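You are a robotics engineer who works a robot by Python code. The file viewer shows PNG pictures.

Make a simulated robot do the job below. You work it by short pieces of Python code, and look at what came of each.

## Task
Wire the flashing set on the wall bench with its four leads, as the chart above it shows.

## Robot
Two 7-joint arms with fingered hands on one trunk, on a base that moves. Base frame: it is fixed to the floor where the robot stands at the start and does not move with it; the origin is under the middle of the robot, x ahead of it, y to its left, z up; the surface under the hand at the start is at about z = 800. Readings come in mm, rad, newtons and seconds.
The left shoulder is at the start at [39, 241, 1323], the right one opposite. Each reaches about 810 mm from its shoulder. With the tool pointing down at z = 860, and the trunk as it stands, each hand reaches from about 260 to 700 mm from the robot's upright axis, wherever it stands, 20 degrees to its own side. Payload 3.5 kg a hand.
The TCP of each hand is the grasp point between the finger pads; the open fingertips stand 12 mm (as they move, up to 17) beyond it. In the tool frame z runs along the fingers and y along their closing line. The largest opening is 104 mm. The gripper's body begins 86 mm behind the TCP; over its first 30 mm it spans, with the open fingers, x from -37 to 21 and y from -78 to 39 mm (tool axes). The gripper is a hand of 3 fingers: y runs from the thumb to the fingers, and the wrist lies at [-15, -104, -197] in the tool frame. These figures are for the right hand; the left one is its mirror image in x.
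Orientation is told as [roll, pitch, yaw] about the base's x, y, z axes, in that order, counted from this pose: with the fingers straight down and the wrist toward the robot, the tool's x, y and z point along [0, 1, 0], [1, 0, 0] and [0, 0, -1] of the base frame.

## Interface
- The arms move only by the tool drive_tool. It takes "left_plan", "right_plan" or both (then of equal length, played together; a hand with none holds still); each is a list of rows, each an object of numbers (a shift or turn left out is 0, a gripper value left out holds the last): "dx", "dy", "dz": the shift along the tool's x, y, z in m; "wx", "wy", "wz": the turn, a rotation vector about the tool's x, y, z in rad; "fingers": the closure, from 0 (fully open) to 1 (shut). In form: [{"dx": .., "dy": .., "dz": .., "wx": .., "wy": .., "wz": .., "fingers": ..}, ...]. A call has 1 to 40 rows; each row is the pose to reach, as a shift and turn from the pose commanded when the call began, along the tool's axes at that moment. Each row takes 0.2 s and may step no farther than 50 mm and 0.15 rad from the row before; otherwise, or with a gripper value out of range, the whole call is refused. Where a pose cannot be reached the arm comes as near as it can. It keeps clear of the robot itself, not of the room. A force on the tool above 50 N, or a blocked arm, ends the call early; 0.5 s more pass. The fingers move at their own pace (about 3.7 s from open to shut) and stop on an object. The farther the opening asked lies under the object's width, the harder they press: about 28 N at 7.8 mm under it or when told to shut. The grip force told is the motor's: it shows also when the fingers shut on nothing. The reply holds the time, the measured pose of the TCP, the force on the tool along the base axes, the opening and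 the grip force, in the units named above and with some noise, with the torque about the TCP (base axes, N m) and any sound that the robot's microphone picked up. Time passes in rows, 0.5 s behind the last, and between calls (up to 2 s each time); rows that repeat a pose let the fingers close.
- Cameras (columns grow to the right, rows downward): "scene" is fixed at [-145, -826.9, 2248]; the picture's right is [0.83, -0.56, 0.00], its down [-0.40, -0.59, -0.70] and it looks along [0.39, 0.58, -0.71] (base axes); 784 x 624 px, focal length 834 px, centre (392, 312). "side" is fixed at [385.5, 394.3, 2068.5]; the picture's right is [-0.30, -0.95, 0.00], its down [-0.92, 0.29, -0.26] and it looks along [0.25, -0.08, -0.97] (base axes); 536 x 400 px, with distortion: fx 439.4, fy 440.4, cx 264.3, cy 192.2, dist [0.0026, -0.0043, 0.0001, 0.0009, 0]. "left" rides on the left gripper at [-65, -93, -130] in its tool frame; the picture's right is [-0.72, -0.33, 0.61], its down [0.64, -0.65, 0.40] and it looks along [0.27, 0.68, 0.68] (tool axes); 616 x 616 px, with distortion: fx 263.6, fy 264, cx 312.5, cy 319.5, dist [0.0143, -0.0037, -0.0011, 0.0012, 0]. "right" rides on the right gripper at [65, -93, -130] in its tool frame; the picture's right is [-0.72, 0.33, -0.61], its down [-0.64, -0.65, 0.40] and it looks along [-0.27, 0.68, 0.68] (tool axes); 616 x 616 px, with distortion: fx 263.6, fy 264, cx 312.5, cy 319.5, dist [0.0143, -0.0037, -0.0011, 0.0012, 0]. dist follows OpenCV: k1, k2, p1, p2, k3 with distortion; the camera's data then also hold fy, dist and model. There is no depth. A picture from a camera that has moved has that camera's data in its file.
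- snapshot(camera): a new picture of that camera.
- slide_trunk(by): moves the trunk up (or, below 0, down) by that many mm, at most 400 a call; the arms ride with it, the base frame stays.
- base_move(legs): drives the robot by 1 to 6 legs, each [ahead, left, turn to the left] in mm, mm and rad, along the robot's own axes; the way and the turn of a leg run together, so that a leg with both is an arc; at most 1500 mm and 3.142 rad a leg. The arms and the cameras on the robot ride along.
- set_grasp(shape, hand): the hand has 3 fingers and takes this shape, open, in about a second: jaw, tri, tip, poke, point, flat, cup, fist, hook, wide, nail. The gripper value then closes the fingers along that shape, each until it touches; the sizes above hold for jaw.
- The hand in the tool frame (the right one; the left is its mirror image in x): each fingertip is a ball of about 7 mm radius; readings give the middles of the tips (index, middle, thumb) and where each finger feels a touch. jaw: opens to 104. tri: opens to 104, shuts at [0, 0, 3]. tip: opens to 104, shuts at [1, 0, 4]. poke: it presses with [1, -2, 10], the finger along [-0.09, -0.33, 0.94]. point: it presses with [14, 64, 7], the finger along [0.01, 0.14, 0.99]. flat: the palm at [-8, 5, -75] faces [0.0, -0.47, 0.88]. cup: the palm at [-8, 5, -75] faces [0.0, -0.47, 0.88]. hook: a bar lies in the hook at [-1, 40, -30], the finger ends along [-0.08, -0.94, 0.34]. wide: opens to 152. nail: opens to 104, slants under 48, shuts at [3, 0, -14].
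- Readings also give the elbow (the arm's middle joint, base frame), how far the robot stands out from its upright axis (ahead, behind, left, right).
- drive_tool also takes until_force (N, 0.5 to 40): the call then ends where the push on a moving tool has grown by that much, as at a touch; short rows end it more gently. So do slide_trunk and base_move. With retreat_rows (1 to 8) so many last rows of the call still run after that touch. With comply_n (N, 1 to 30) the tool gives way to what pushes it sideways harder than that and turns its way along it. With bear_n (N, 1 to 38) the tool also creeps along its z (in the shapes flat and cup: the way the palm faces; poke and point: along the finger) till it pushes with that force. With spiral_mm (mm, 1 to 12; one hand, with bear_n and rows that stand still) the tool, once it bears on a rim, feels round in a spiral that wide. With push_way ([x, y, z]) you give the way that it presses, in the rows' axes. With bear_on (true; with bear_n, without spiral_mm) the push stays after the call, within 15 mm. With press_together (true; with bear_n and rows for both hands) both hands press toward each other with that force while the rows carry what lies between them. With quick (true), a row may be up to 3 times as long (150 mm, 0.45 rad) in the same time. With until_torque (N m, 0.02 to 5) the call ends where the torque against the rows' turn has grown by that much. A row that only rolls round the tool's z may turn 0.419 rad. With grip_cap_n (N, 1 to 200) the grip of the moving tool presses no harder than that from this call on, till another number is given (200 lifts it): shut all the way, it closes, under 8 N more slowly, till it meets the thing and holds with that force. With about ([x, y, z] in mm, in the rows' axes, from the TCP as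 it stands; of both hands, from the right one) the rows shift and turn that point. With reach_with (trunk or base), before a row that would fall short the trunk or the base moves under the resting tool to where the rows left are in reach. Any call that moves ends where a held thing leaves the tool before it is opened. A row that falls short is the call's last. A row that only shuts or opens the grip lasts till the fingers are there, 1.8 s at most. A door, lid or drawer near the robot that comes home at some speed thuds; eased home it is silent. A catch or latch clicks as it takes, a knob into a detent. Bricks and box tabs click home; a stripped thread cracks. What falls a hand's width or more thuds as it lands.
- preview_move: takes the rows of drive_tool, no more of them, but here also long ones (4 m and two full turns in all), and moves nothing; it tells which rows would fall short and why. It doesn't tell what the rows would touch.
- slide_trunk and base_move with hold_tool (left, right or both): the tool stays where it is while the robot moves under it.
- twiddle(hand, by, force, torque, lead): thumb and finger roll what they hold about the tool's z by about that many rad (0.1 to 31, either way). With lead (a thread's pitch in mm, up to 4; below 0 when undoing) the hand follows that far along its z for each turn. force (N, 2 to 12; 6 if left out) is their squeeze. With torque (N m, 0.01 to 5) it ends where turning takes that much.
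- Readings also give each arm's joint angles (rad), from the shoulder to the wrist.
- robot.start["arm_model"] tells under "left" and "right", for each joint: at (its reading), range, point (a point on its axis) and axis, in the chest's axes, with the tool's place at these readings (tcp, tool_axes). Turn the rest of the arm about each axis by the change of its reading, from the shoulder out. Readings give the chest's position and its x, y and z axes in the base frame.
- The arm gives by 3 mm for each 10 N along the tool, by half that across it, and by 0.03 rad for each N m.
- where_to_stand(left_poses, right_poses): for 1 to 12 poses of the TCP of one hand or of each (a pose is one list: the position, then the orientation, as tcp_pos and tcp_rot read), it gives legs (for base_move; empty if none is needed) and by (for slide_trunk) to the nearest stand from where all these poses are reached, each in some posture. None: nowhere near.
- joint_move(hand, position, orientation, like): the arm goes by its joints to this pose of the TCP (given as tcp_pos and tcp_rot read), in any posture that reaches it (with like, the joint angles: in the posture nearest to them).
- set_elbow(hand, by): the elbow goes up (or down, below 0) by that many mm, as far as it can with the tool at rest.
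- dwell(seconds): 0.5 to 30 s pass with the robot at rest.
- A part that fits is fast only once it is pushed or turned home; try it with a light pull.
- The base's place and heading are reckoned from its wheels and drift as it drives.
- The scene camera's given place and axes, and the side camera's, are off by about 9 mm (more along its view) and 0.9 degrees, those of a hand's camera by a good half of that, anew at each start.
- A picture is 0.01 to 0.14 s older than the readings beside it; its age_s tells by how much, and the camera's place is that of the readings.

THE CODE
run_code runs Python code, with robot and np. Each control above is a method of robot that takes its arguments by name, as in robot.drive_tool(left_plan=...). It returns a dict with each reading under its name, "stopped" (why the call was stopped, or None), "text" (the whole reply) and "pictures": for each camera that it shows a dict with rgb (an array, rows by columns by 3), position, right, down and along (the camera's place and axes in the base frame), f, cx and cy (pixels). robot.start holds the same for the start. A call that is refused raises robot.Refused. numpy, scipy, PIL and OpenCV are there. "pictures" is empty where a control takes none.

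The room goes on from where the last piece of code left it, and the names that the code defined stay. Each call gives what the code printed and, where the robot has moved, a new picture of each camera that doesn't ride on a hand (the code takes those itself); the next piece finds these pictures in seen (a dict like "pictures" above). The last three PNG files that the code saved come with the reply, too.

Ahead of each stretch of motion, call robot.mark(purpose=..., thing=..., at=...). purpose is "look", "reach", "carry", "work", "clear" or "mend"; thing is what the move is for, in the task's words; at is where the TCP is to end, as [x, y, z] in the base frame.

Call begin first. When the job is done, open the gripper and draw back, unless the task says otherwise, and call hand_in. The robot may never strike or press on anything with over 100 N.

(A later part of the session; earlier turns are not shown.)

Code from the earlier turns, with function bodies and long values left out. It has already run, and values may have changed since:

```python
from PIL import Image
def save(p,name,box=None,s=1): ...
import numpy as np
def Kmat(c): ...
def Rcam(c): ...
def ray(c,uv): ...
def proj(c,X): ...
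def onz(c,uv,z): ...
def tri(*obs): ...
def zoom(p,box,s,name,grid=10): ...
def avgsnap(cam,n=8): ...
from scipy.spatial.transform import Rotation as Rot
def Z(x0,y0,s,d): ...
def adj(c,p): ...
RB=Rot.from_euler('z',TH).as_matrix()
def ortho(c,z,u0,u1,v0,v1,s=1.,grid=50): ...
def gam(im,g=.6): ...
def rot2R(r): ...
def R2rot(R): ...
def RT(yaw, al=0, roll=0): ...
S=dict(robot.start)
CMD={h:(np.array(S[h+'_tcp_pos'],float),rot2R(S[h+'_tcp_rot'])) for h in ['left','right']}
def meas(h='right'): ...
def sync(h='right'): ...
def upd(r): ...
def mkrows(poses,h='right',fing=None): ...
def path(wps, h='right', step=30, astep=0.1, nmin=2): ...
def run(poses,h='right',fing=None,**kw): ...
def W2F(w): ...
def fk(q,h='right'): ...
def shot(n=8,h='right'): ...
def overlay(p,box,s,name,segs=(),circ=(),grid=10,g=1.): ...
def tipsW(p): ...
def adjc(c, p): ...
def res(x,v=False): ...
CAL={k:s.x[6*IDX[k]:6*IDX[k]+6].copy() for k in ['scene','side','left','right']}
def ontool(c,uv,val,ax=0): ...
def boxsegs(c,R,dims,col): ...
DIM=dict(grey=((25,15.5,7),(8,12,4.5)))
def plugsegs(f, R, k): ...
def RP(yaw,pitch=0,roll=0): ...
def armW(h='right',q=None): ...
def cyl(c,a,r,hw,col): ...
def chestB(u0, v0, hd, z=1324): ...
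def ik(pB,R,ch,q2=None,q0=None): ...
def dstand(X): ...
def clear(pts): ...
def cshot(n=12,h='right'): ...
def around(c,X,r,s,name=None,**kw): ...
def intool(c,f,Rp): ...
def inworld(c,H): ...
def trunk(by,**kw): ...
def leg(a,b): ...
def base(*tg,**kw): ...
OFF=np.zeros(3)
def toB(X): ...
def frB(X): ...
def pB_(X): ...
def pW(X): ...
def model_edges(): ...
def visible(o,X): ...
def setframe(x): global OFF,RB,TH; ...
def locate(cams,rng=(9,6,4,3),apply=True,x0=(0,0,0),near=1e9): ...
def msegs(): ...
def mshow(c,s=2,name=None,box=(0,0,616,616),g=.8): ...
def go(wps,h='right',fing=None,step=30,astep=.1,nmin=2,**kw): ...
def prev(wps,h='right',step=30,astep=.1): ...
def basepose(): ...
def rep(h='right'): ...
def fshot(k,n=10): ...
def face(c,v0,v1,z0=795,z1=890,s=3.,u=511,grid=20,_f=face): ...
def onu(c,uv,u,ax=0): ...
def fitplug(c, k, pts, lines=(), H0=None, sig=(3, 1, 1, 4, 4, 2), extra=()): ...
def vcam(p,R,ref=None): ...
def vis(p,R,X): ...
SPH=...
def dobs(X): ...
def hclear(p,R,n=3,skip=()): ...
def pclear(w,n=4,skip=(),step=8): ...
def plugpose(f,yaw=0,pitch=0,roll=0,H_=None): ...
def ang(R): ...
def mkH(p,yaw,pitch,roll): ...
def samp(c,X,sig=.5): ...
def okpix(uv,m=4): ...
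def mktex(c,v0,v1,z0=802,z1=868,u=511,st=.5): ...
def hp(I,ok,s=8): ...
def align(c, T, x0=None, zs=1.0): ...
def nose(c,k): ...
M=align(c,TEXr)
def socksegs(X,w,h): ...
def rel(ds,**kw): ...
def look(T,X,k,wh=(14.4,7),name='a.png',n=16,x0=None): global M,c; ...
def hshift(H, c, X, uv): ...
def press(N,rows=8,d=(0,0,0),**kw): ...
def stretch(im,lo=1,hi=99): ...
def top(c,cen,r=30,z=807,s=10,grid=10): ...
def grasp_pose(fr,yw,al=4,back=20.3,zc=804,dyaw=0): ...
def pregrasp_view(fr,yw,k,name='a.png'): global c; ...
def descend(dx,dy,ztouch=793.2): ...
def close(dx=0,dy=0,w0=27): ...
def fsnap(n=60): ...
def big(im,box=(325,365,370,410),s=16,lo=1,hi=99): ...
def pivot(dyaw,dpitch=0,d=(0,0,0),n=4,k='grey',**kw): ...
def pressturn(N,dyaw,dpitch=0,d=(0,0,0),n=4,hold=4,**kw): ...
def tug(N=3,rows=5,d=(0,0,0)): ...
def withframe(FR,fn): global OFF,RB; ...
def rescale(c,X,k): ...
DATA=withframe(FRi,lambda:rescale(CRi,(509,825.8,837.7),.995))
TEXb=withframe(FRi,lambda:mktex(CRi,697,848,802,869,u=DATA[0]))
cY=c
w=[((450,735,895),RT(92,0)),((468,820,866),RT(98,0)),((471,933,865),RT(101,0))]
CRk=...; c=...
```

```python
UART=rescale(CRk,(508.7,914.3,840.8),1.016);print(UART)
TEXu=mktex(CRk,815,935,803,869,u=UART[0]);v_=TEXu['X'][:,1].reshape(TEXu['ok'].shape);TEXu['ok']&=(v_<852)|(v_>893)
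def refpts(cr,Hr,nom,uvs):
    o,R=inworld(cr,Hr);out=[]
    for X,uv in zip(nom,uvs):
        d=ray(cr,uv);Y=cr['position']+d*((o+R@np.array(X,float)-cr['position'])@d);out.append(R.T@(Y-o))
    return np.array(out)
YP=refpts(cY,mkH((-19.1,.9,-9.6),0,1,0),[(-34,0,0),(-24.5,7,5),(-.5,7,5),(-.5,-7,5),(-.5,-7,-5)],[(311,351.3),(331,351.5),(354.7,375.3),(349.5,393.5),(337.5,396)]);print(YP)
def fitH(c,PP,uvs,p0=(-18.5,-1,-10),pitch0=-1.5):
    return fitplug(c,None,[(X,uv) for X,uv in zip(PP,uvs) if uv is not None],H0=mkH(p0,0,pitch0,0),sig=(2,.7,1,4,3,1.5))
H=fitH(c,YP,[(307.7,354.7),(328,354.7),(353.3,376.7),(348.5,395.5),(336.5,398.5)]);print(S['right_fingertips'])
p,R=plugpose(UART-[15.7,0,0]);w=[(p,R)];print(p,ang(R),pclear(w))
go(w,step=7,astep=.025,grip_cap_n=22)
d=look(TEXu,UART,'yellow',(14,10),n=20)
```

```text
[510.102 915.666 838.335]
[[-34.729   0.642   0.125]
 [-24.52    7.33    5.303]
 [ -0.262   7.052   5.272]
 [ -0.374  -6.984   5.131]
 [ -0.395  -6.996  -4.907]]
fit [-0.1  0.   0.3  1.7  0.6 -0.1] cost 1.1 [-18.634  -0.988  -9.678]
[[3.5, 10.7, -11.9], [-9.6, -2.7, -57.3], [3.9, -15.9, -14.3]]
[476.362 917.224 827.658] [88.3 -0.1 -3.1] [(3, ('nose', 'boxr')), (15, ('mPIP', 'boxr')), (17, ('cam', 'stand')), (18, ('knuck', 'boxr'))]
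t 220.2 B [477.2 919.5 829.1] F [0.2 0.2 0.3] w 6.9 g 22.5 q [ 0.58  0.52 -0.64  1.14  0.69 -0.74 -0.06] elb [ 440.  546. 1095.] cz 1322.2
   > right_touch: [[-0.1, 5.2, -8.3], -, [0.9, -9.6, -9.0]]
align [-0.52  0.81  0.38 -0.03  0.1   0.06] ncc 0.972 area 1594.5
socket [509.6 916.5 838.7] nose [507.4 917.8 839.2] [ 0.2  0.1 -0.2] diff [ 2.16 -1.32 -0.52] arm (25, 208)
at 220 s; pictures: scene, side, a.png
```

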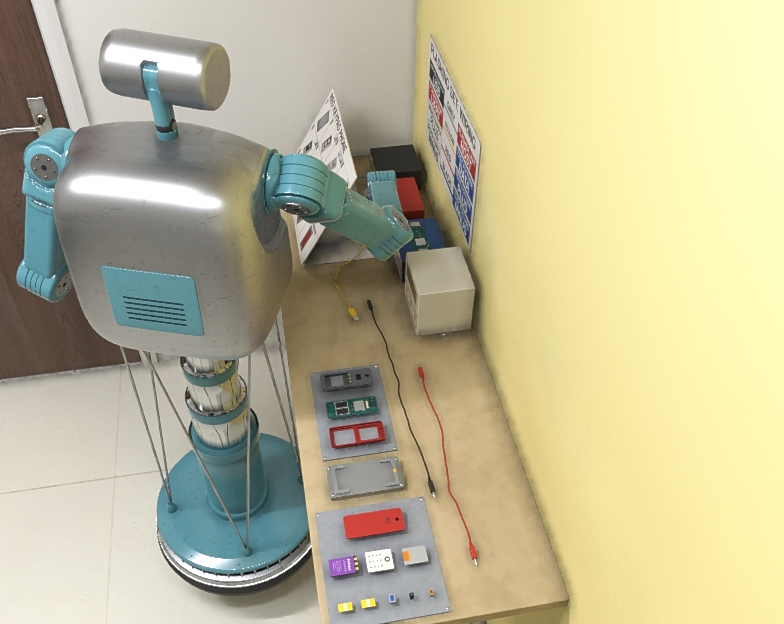

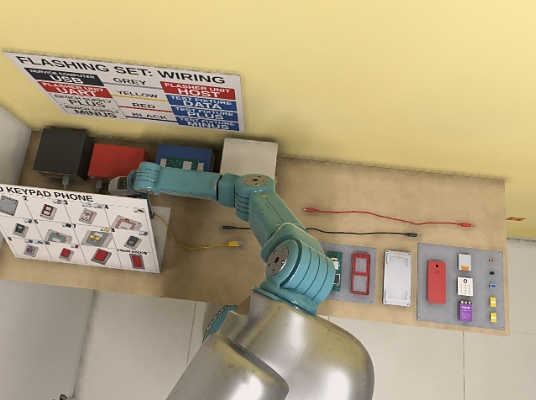

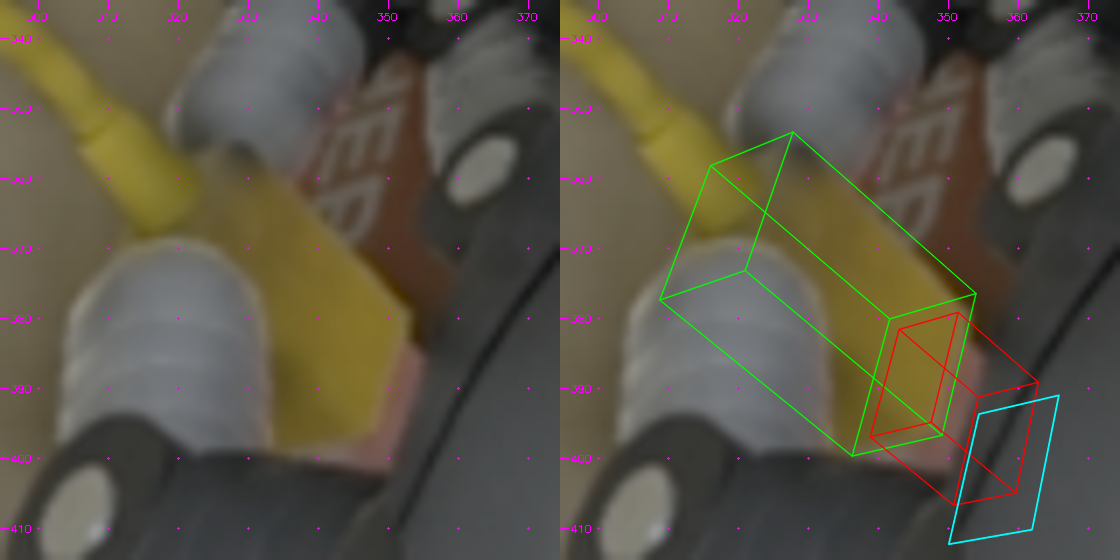

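```python
H=fitH(c,YP,[(308.5,353.3),(328.5,355.2),(353.4,379),(347.6,396.7),(335.5,399.2)],p0=(-19,-1.8,-9.3))
nn,a=nose(c,'yellow');d=M(UART)-nn;print(d,a)
pivot(-a[0],-a[1],(d[0]-2,d[1],d[2]),n=3,k='yellow')
d=look(TEXu,UART,'yellow',(14,10),n=20)
```

```text
fit [-0.1  0.1  0.3 -2.2  0.4  0.1] cost 3.1 [-19.125  -1.681  -8.987]
[1.679 0.19  0.101] [-3.771 -0.153  0.068]
t 221.2 B [477.2 916.1 828.7] F [0.8 0.1 0.3] w 6.8 g 22.3 q [ 0.58  0.53 -0.65  1.13  0.78 -0.72 -0.16] elb [ 444.  546. 1100.] cz 1322.2
   > right_touch: [[0.1, 6.0, -7.7], -, [-0.8, -9.3, -8.7]]
align [-2.2   0.46 -0.26  0.05  0.09  0.07] ncc 0.967 area 1594.75
socket [507.9 916.1 838.1] nose [505.9 916.4 837.6] [-0.  -0.2  0.6] diff [ 1.94 -0.3   0.52] arm (31, 210)
at 221 s; pictures: scene, side, a.png
```

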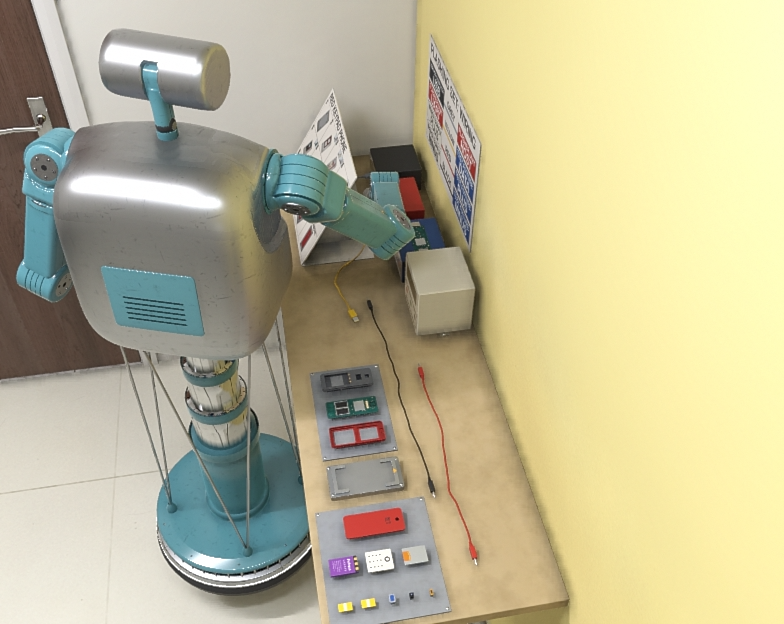

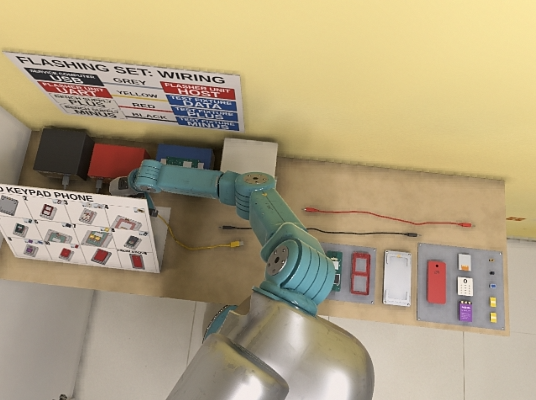

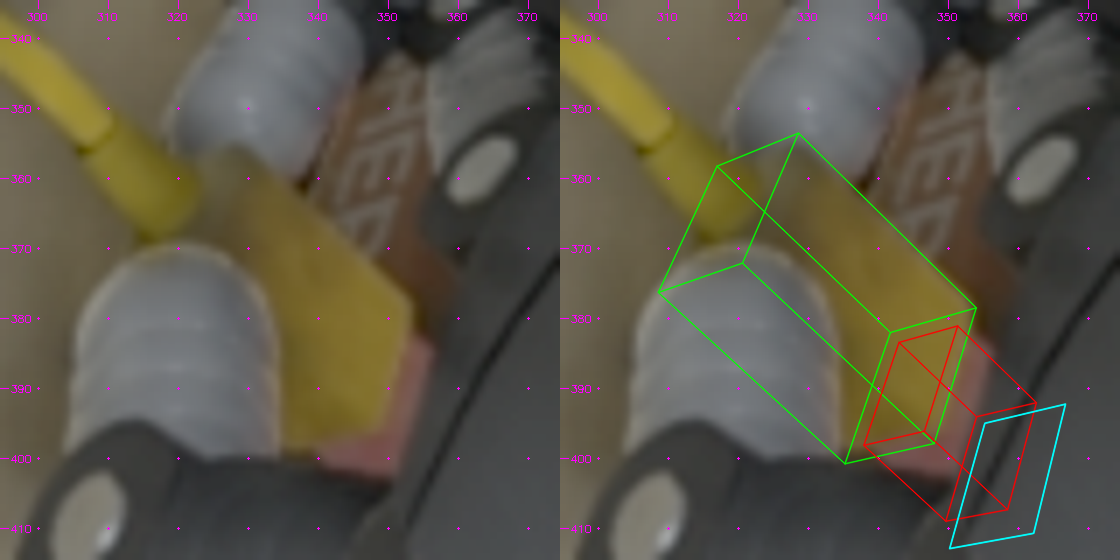

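```python
H=fitH(c,YP,[(308.3,354.3),(328.5,355.0),(353.7,377.5),(348.6,395.8),(336.5,399)],p0=(-19,-1.4,-9.3))
nn,a=nose(c,'yellow');d=M(UART)-nn;print(d,a)
robot.mark(purpose='work',thing='yellow plug into the flasher unit UART',at=pW((491,915,828)).round().tolist())
rel([(0,d[1],d[2]),(.5,d[1],d[2])]+[(u,d[1],d[2]) for u in np.arange(1.2,14,.8)],until_force=5)
d=look(TEXu,UART,'yellow',(14,10),n=16)
```

```text
fit [-0.1  0.3 -0.1  0.2  0.4 -0.3] cost 1.9 [-19.118  -1.091  -9.409]
[ 2.008 -1.389  0.081] [ 2.429 -0.264  0.116]
t 224.6 B [484.  914.9 828.7] F [-1.5 -1.2  0.4] w 6.7 g 22.1 q [ 0.59  0.54 -0.65  1.12  0.8  -0.71 -0.19] elb [ 445.  545. 1104.] cz 1322.2
   > right_touch: [[0.5, 5.7, -7.9], -, [0.2, -8.9, -8.8]]
   > stopped in row 14 (right hand): the force on the tool changed by as much as was asked; the commanded pose now lies on the row's line, as far along as the tool got
align [-0.35 -0.29  1.22 -0.05  0.17 -0.05] ncc 0.975 area 1594.5
socket [509.8 915.4 839.5] nose [514.2 915.4 840.1] [ 2.3 -0.4  0.1] diff [-4.45 -0.04 -0.59] arm (37, 211)
at 225 s; pictures: scene, side, a.png
```

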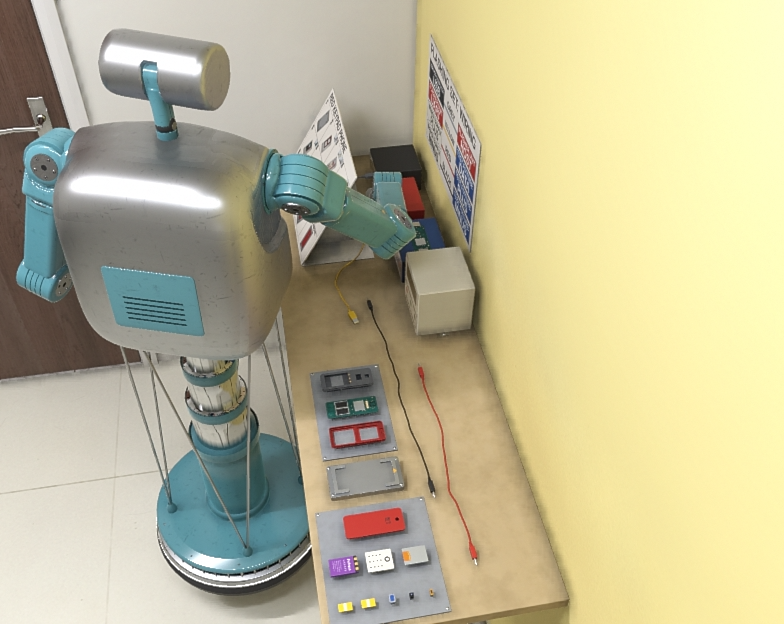

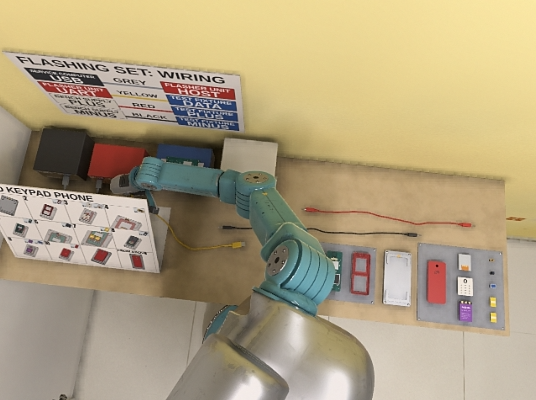

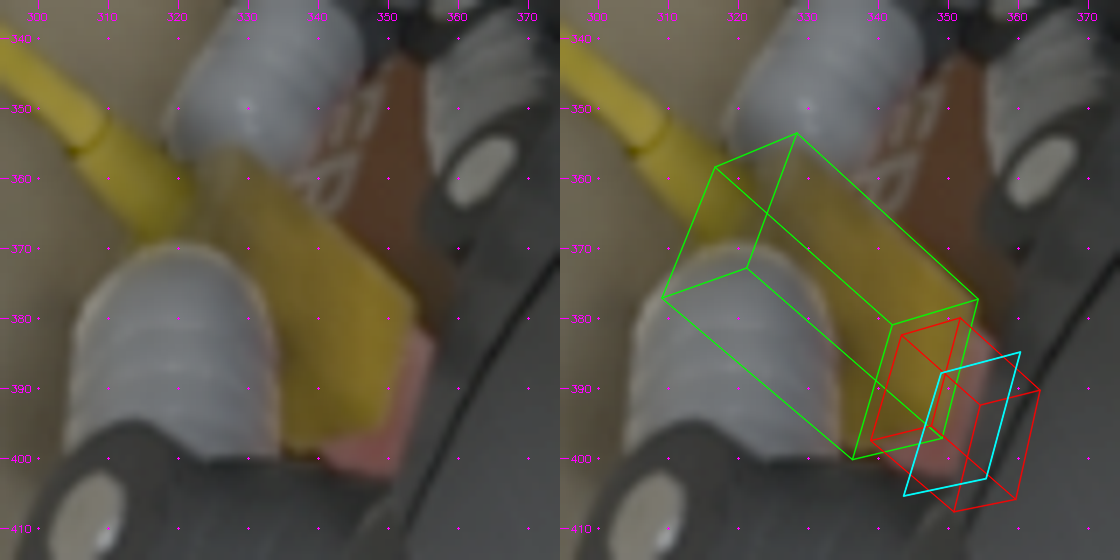

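```python
press(17,rows=9,grip_cap_n=27)
d=look(TEXu,UART,'yellow',(14,10),n=12)
```

```text
t 226.7 B [492.  917.1 827.5] F [-15.   -0.2   1.5] w 6.8 g 26.6 q [ 0.61  0.54 -0.65  1.06  0.86 -0.7  -0.26] elb [ 447.  549. 1106.] cz 1322.5
   > meanF B [-11.    0.1   0.8]
   > right_touch: [[0.0, 4.8, -7.5], -, [2.2, -9.4, -9.0]]
   > heard: snap
align [-0.62  0.21  0.34  0.05  0.16 -0.04] ncc 0.981 area 1596.5
socket [509.5 915.9 838.7] nose [522.6 917.1 838.9] [ 2.7 -0.   0.2] diff [-13.06  -1.24  -0.18] arm (44, 207)
at 227 s; pictures: scene, side, a.png
```

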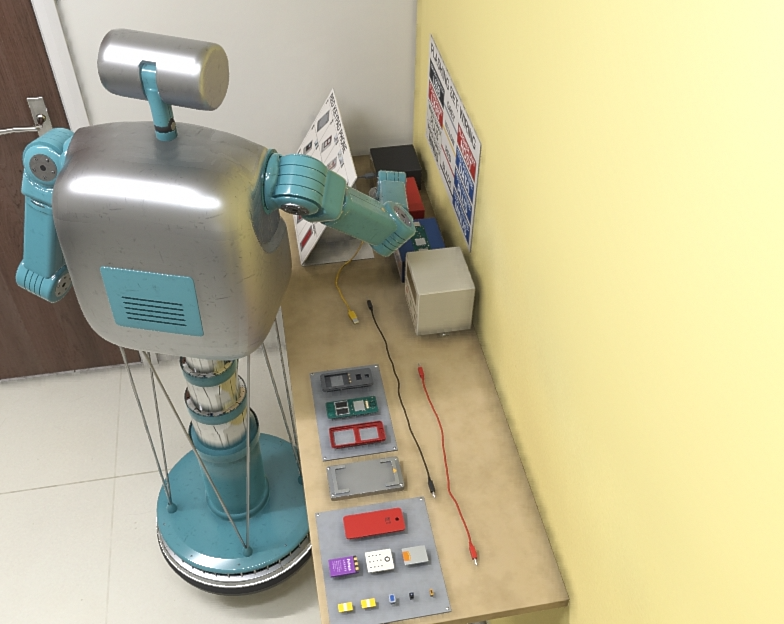

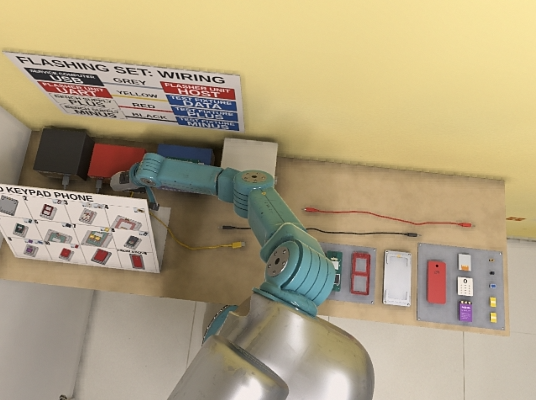

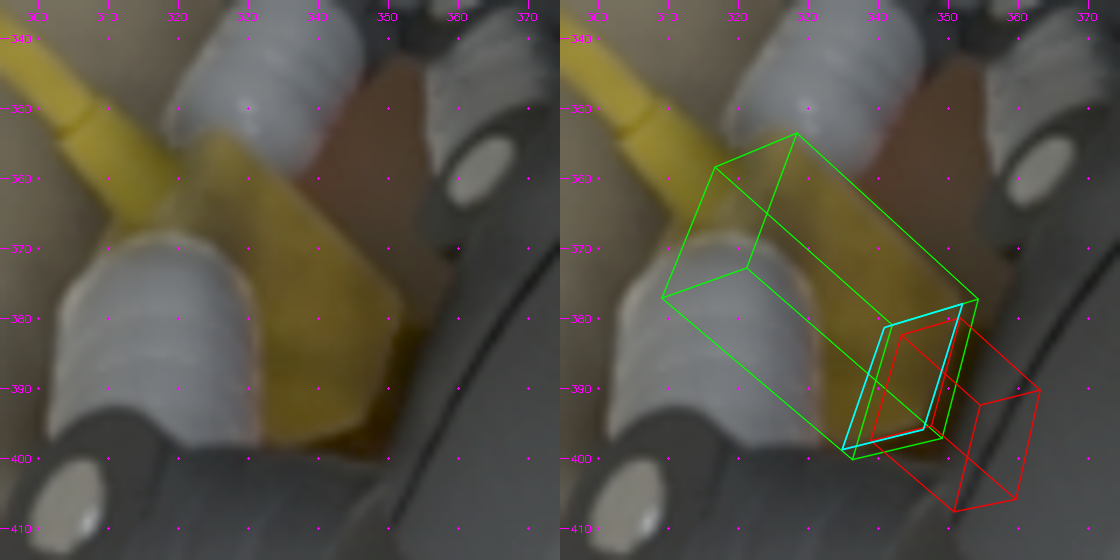

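```python
tug();u1=pB_(meas()[0])[0]
if u1>487:
    robot.mark(purpose='clear',thing='yellow plug in UART',at=pW((470,800,870)).round().tolist())
    run([CMD['right']],fing=W2F(27));sync()
    sc=fshot('scene',8);X=onu(sc,(353,317),808,2);print(X)
    robot.mark(purpose='reach',thing='yellow lead, second plug',at=pW(np.r_[X[:2],794]).round().tolist())
    w=[((487,915,852),RT(94,0)),((482,880,862),RT(98,0)),((468,800,868),RT(94,0)),((425,690,880),RT(75,2))];print(pclear(w,5,skip=('nose',)))
    if prev(w,step=16):
        go(w,step=16);c=cshot(16);CRl=c;FRl=(RB.copy(),OFF.copy());locate([('right',c)],rng=(6,4,3),apply=False)
        Image.fromarray(top(c,X,r=45,z=810.7,s=8)).save('a.png')
        Image.fromarray(gam(face(c,540,720,800,880,s=6,u=509,grid=10),.8)).save('b.png')
```

```text
t 227.9 B [489.7 914.  828.7] F [ 3.6 -1.8  0.4] w 6.3 g 27.1 q [ 0.59  0.54 -0.65  1.11  0.81 -0.71 -0.2 ] elb [ 447.  544. 1102.] cz 1323.1
   > meanF B [-1.3 -0.6  1.3]
   > right_touch: [[0.8, 5.5, -7.2], -, [-1.1, -7.9, -11.3]]
t 229.9 B [489.5 914.1 828.7] F [ 0.5 -0.2 -0.2] w 27.4 g 0.1 q [ 0.59  0.54 -0.65  1.11  0.81 -0.71 -0.2 ] elb [ 447.  544. 1102.] cz 1323.1
   > meanF B [-0.3  0.   0.3]
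[369.981 590.002 808.   ]
[(4, ('mPIP', 'boxr')), (6, ('mDIP', 'boxr')), (14, ('knuck', 'boxr')), (15, ('tIP', 'boxb')), (17, ('iDIP', 'boxr'))]
t 234.1 B [422.1 691.4 881.1] F [-0.3 -0.1 -0.4] w 27.4 g 0.1 q [-0.36  0.86 -0.21  2.2   0.25 -0.94  0.63] elb [ 449.  316. 1128.] cz 1323.1
locate du,dv,deg [1.4 2. ] 0.02 n 383 med 0.6
at 234 s; pictures: scene, side, a.png, b.png
```

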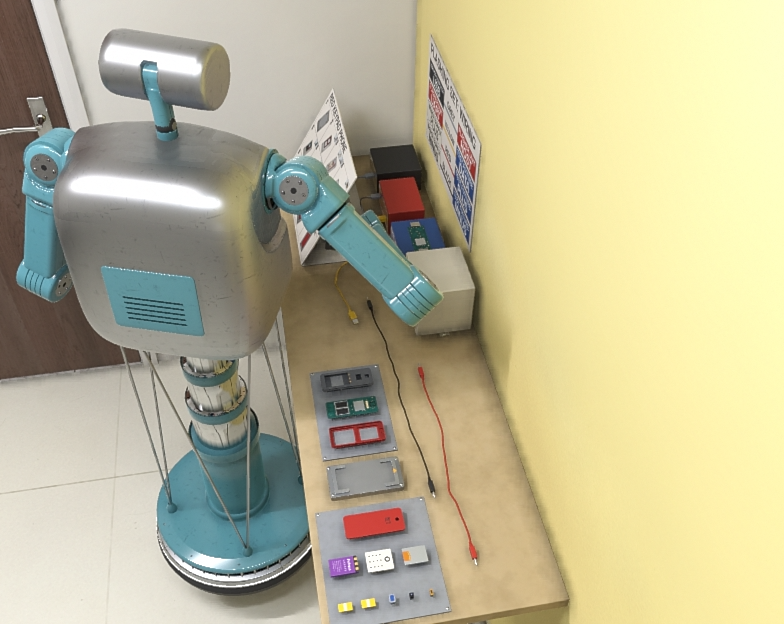

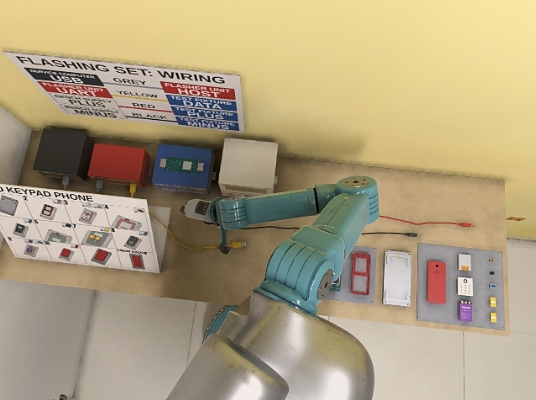

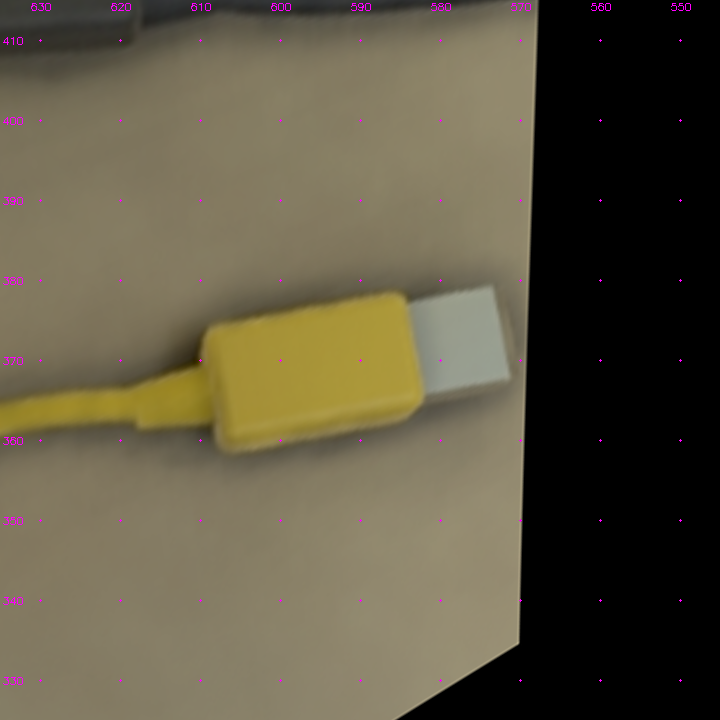

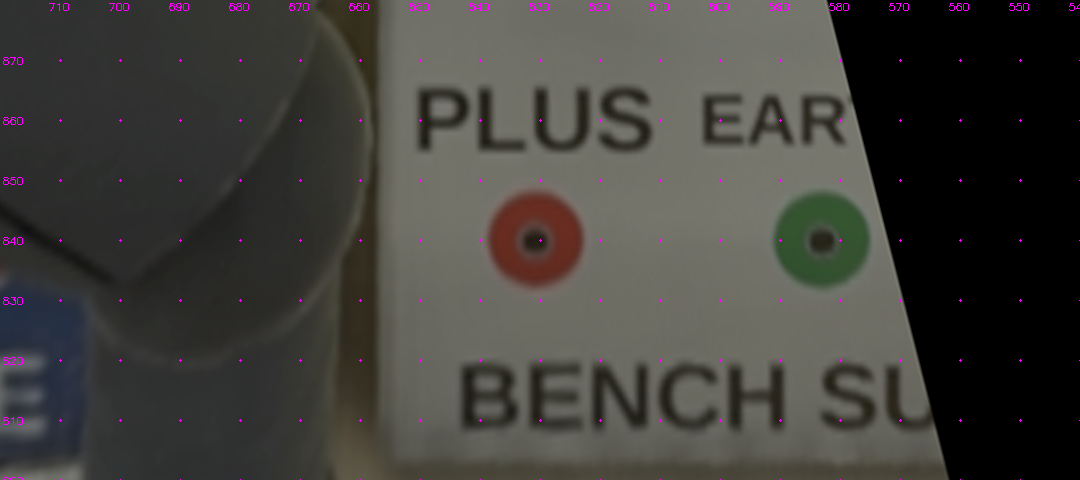

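```python
fr=np.array([371.5,583.2]);yw=-80.3
t,Rg=grasp_pose(fr,yw,al=7,back=20.3);print(t)
w=[((385,630,855),RT(40,5)),(np.r_[t[:2],825],Rg),(np.r_[t[:2],809],Rg)];print(pclear(w,skip=('nose',)))
if prev(w,step=12,astep=.09):
    go(w,step=12,astep=.09);pregrasp_view(fr,yw,'yellow')
```

```text
[369.103 599.004 793.448]
[(19, ('iDIP', 'table')), (24, ('tIP', 'table')), (30, ('mPIP', 'table')), (36, ('iPIP', 'table'))]
t 237.7 B [366.1 600.3 810.7] F [-0.2 -0.2  0.2] w 27.4 g 0.0 q [-0.46  0.2  -0.32  2.07 -0.64 -1.55  1.41] elb [ 269.  316. 1049.] cz 1322.7
tcp [365.9 602.2 808.3] plug in tool [-19.132   2.337   5.162]
at 238 s; pictures: scene, side, a.png
```

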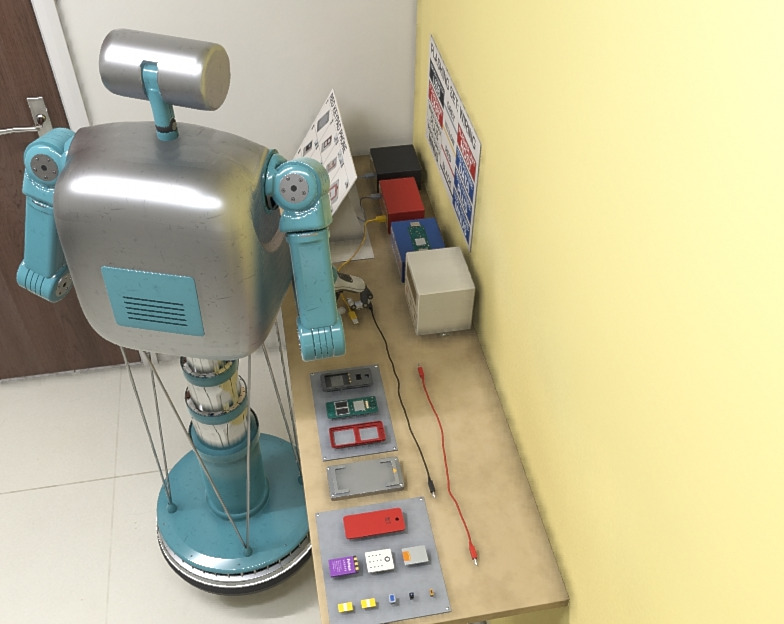

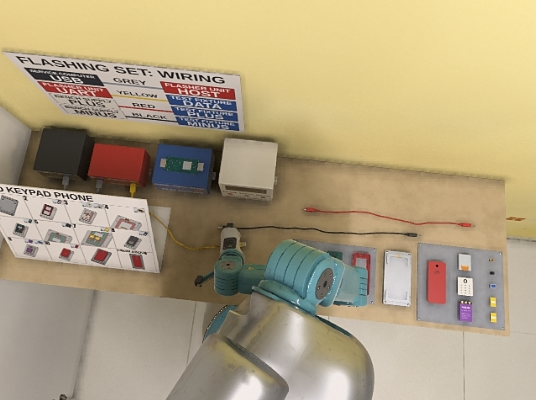

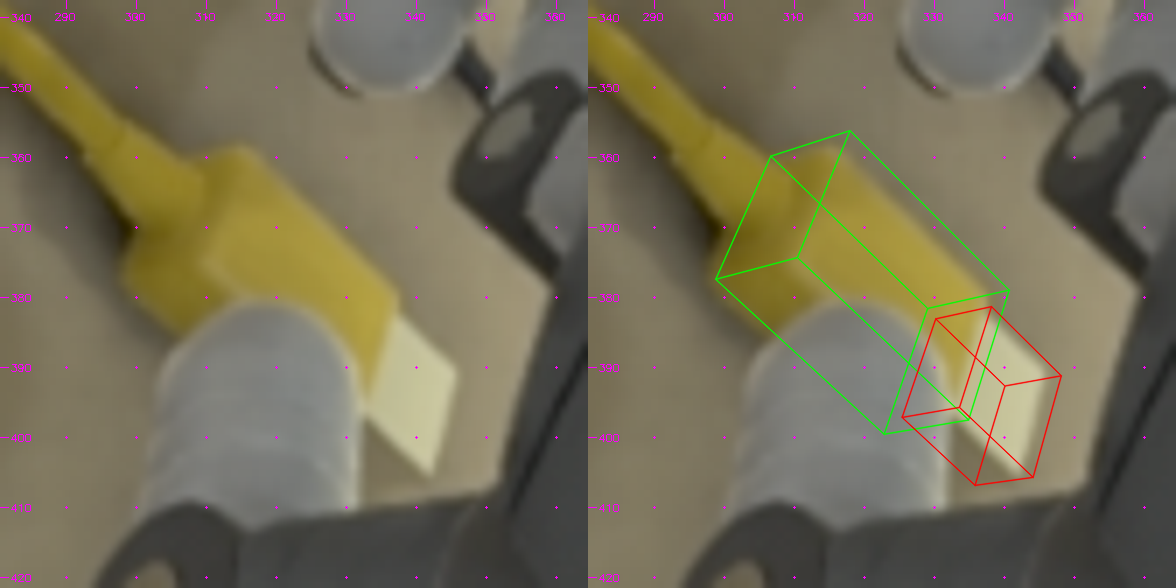

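```python
descend(-2.7,2.1,792.5);pregrasp_view(fr+[-.5,.5],yw,'yellow')
```

```text
t 239.8 B [370.  599.2 794.8] F [0.9 0.1 0.7] w 27.2 g 0.1 q [-0.45  0.2  -0.31  2.01 -0.64 -1.5   1.44] elb [ 269.  315. 1049.] cz 1322.7
   > right_touch: [[6.2, 17.2, -5.6], -, -]
   > stopped in row 8 (right hand): the force on the tool changed by as much as was asked; the commanded pose now lies on the row's line, as far along as the tool got
tcp [368.  599.5 794.1] plug in tool [-17.373   0.344  -9.345]
at 240 s; pictures: scene, side, a.png
```

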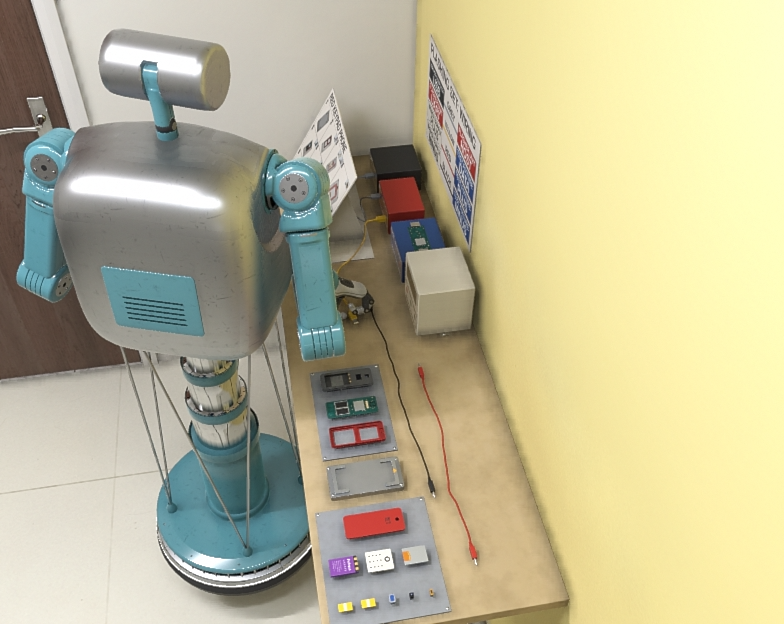

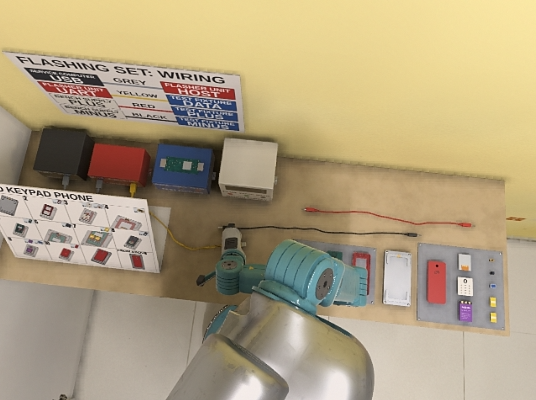

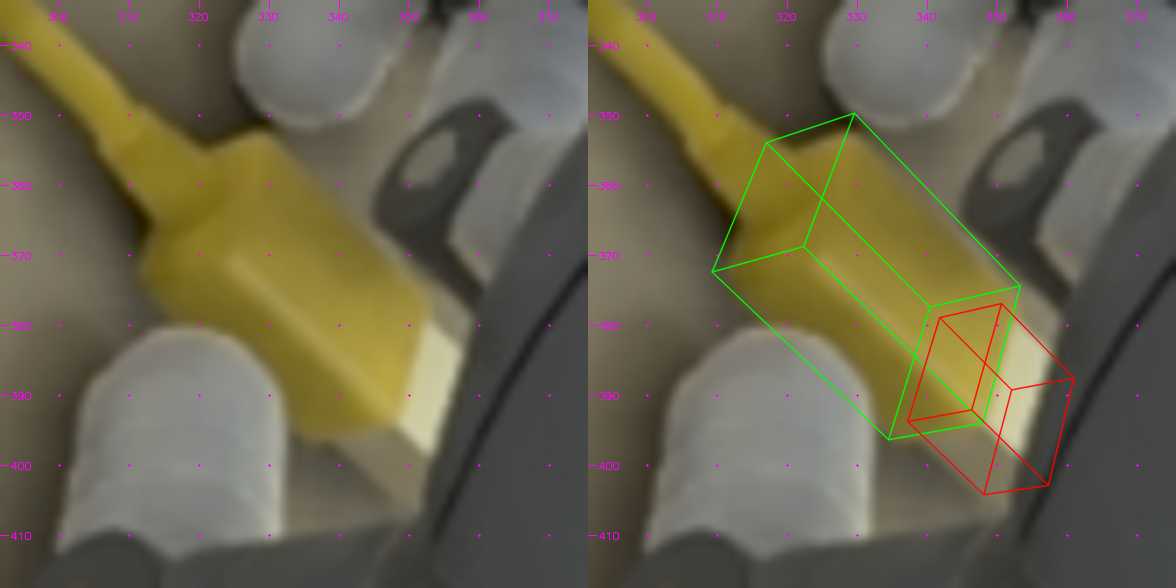

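```python
close(0,0)
robot.mark(purpose='carry',thing='yellow lead, second plug, to the test fixture DATA',at=pW((474,828,828)).round().tolist())
pB=pB_(CMD['right'][0])
go([(pB+[0,1,12],Rg),(pB+[0,6,40],Rg)],step=8,grip_cap_n=12);sync()
assert S['right_width']>4
H=mkH((-18.3,-1.3,-9.4),0,0,0);p,R=plugpose((509.5-11.7-7,827.5,838.5))
w=[((425,730,862),RT(65,4)),((460,810,838),RT(88,4)),(p,R)];print(pclear(w))
if prev(w,step=13,astep=.09):
    go(w,step=13,astep=.09,grip_cap_n=20)
    d=look(TEXb,DATA,'yellow',(14,10),n=16,x0=(1,2,0,0,0,0))
```

```text
t 242.1 B [369.8 599.  794.3] F [ 0.2 -0.6  3.1] w 11.2 g 5.0 q [-0.45  0.2  -0.31  2.01 -0.64 -1.5   1.44] elb [ 269.  315. 1049.] cz 1322.7
   > meanF B [0.5 0.1 2.4]
   > right_touch: [[3.1, 9.3, -10.2], -, [2.3, -8.6, -14.9]]
t 244.2 B [367.4 603.5 832.9] F [ 0.4  0.4 -0.8] w 10.0 g 11.9 q [-0.46  0.2  -0.31  2.16 -0.64 -1.61  1.34] elb [ 265.  312. 1047.] cz 1322.7
   > right_touch: [[1.0, 5.5, -10.1], -, [1.4, -8.6, -11.0]]
[(6, ('nose', 'boxb')), (20, ('mPIP', 'boxb')), (22, ('iPIP', 'gus')), (22, ('knuck', 'boxb'))]
t 248.9 B [475.4 830.  827.3] F [0.1 0.2 0.7] w 8.9 g 20.2 q [ 0.3   0.74 -0.6   1.52  0.64 -0.74  0.1 ] elb [ 469.  456. 1101.] cz 1322.7
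   > right_touch: [[-0.9, 6.6, -9.4], -, [1.8, -9.4, -9.8]]
align [-0.63  1.47  1.12  0.02  0.18  0.05] ncc 0.95 area 2656.75
socket [507.8 827.  839.7] nose [502.5 827.3 838.8] [-0.1  0.  -0.1] diff [ 5.35 -0.31  0.84] arm (63, 301)
at 249 s; pictures: scene, side, a.png
```

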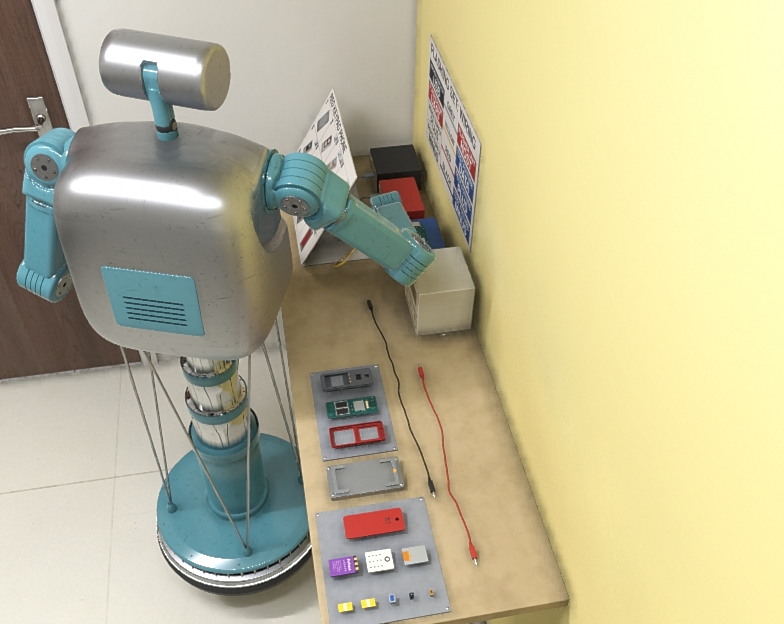

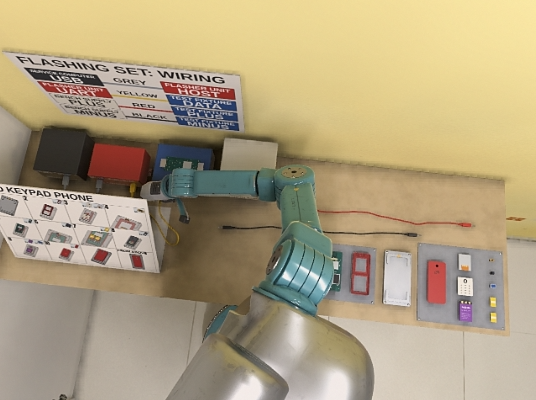

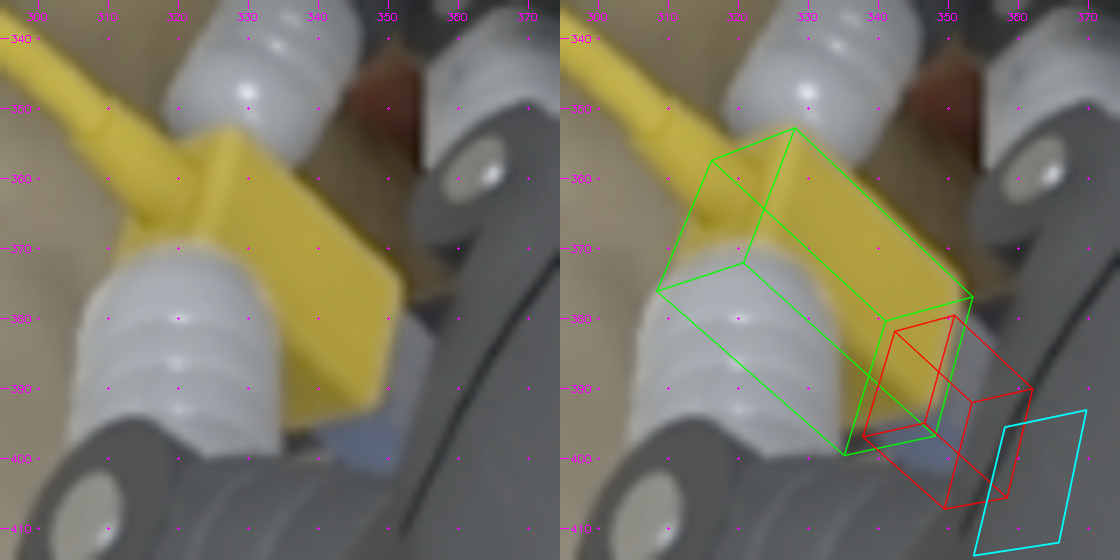

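```python
print(S['right_fingertips'])
H=fitH(c,YP,[(307.8,351.6),(328,352.2),(352.3,374.7),(347.6,393),(335.7,396)],p0=(-17.5,-.8,-9.8),pitch0=0)
nn,a=nose(c,'yellow');d=M(DATA)-nn;print(d,a)
def ease(d,a=None,k='yellow',depth=12,f=5):
    p,R=CMD['right'];tip=p+R@(H[0]+H[1][:,0]*DIM[k][1][0]);ps=[];a=np.zeros(3) if a is None else a
    for t,u in [(.5,(d[0]-2.5)*.4),(1,(d[0]-2.5)*.8),(1,d[0]-2)]+[(1,u) for u in np.arange(d[0]-1.2,d[0]+depth,.8)]:
        Q=RB@Rot.from_euler('ZY',[-a[0]*t,-a[1]*t],degrees=True).as_matrix()@RB.T;ps.append((tip+Q@(p-tip)+frB((u,d[1]*t,d[2]*t)),Q@R))
    return run(ps,until_force=f)
robot.mark(purpose='work',thing='yellow plug into the test fixture DATA',at=pW((491,828,828)).round().tolist())
ease(d,a)
d=look(TEXb,DATA,'yellow',(14,10),n=12,x0=(0,1.5,0,0,0,0))
```

```text
[[4.0, 11.2, -14.2], [-9.1, -2.6, -58.1], [2.8, -14.5, -15.0]]
fit [ 0.2  0.6 -0.1  1.4  0.6 -0.5] cost 2.0 [-17.291  -0.241  -9.871]
[ 6.388 -1.66   0.563] [ 1.258  0.637 -0.607]
t 252.1 B [482.8 826.8 827.4] F [-0.1 -0.8  0.7] w 8.9 g 20.2 q [ 0.3   0.75 -0.59  1.52  0.63 -0.73  0.1 ] elb [ 471.  453. 1103.] cz 1322.7
   > right_touch: [[0.7, 5.9, -8.9], -, [1.6, -9.5, -9.9]]
   > stopped in row 13 (right hand): the force on the tool changed by as much as was asked; the commanded pose now lies on the row's line, as far along as the tool got
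align [ 0.68  1.94  0.15 -0.08  0.05  0.08] ncc 0.949 area 2394.5
socket [509.1 827.4 838.6] nose [511.4 827.7 837.9] [ 0.2 -0.1 -0.8] diff [-2.31 -0.24  0.72] arm (67, 303)
at 252 s; pictures: scene, side, a.png
```

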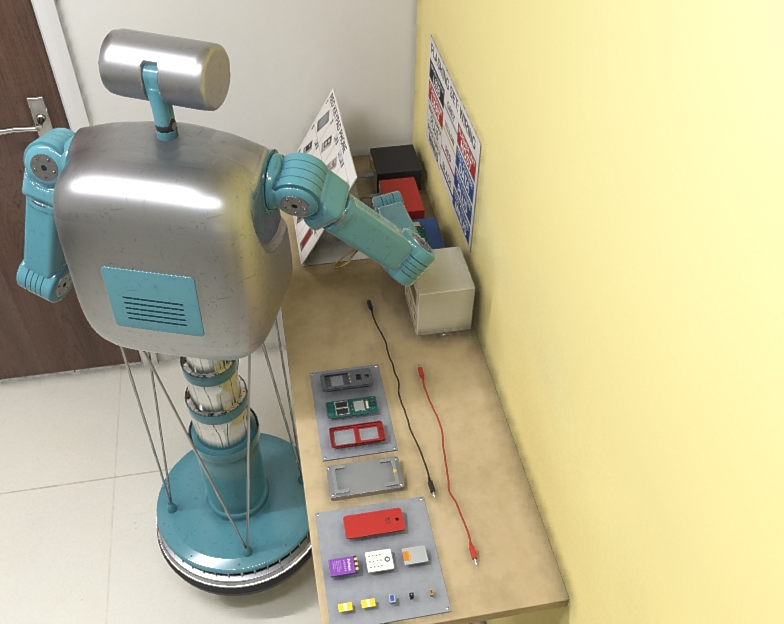

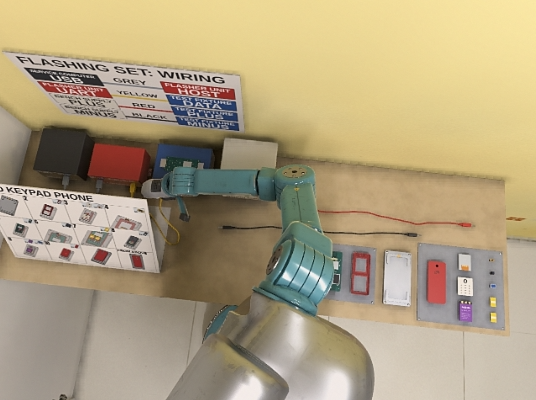

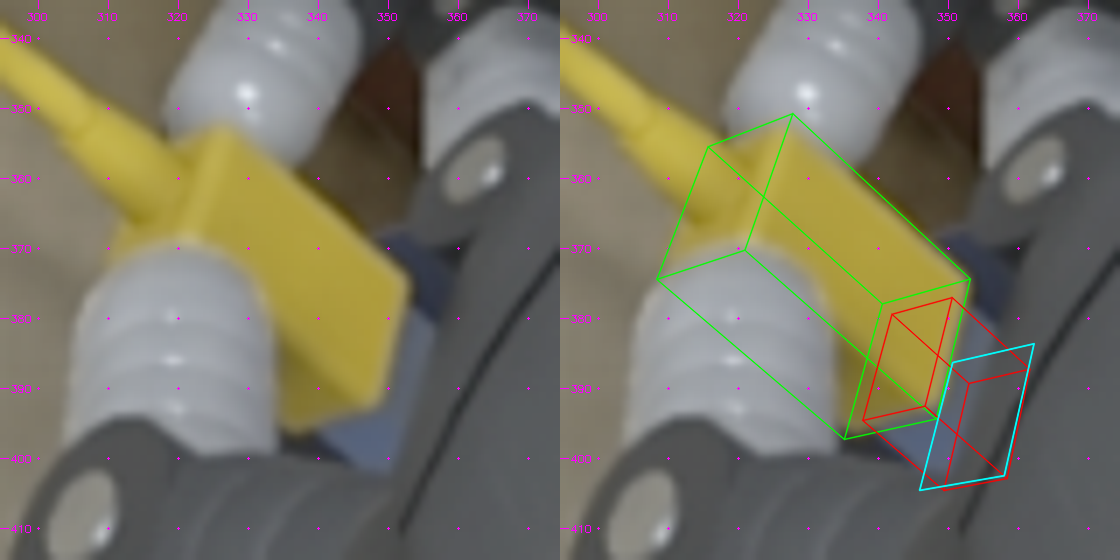

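```python
press(10,rows=5,d=(0,0,.9),grip_cap_n=25)
d=look(TEXb,DATA,'yellow',(14,10),n=8,x0=(0,1.5,0,0,0,0))
if d[0]<-4.5 and 'snap' not in S['text']:
    press(17,rows=8,grip_cap_n=27)
    d=look(TEXb,DATA,'yellow',(14,10),n=8,x0=(0,1.5,0,0,0,0))
```

```text
t 253.3 B [488.4 830.3 828.5] F [-7.8  0.8 -0.3] w 8.9 g 24.6 q [ 0.31  0.76 -0.6   1.5   0.66 -0.72  0.08] elb [ 471.  457. 1104.] cz 1322.9
   > meanF B [-5.5  1.3 -0.1]
   > right_touch: [[0.2, 6.1, -9.2], -, [1.1, -9.2, -9.7]]
align [ 0.4   0.68  0.44 -0.02  0.13  0.1 ] ncc 0.944 area 2469.25
socket [508.8 826.2 839. ] nose [514.7 827.9 839.4] [ 0.4  0.2 -0.7] diff [-5.85 -1.74 -0.45] arm (69, 301)
t 255.2 B [494.  829.7 827.1] F [-16.4   2.1   0.2] w 8.8 g 26.4 q [ 0.32  0.76 -0.6   1.48  0.69 -0.71  0.06] elb [ 476.  462. 1107.] cz 1324.2
   > meanF B [-13.4   1.8   0.1]
   > right_touch: [[-0.3, 5.6, -8.9], [-18.0, 24.2, -31.2], [4.2, -8.4, -9.1]]
align [ 0.99  2.17 -0.67  0.08  0.12  0.12] ncc 0.948 area 2451.5
socket [509.4 827.7 837.9] nose [521.2 829.9 838.1] [ 0.3  0.4 -0.5] diff [-11.79  -2.27  -0.25] arm (72, 300)
at 255 s; pictures: scene, side, a.png
```

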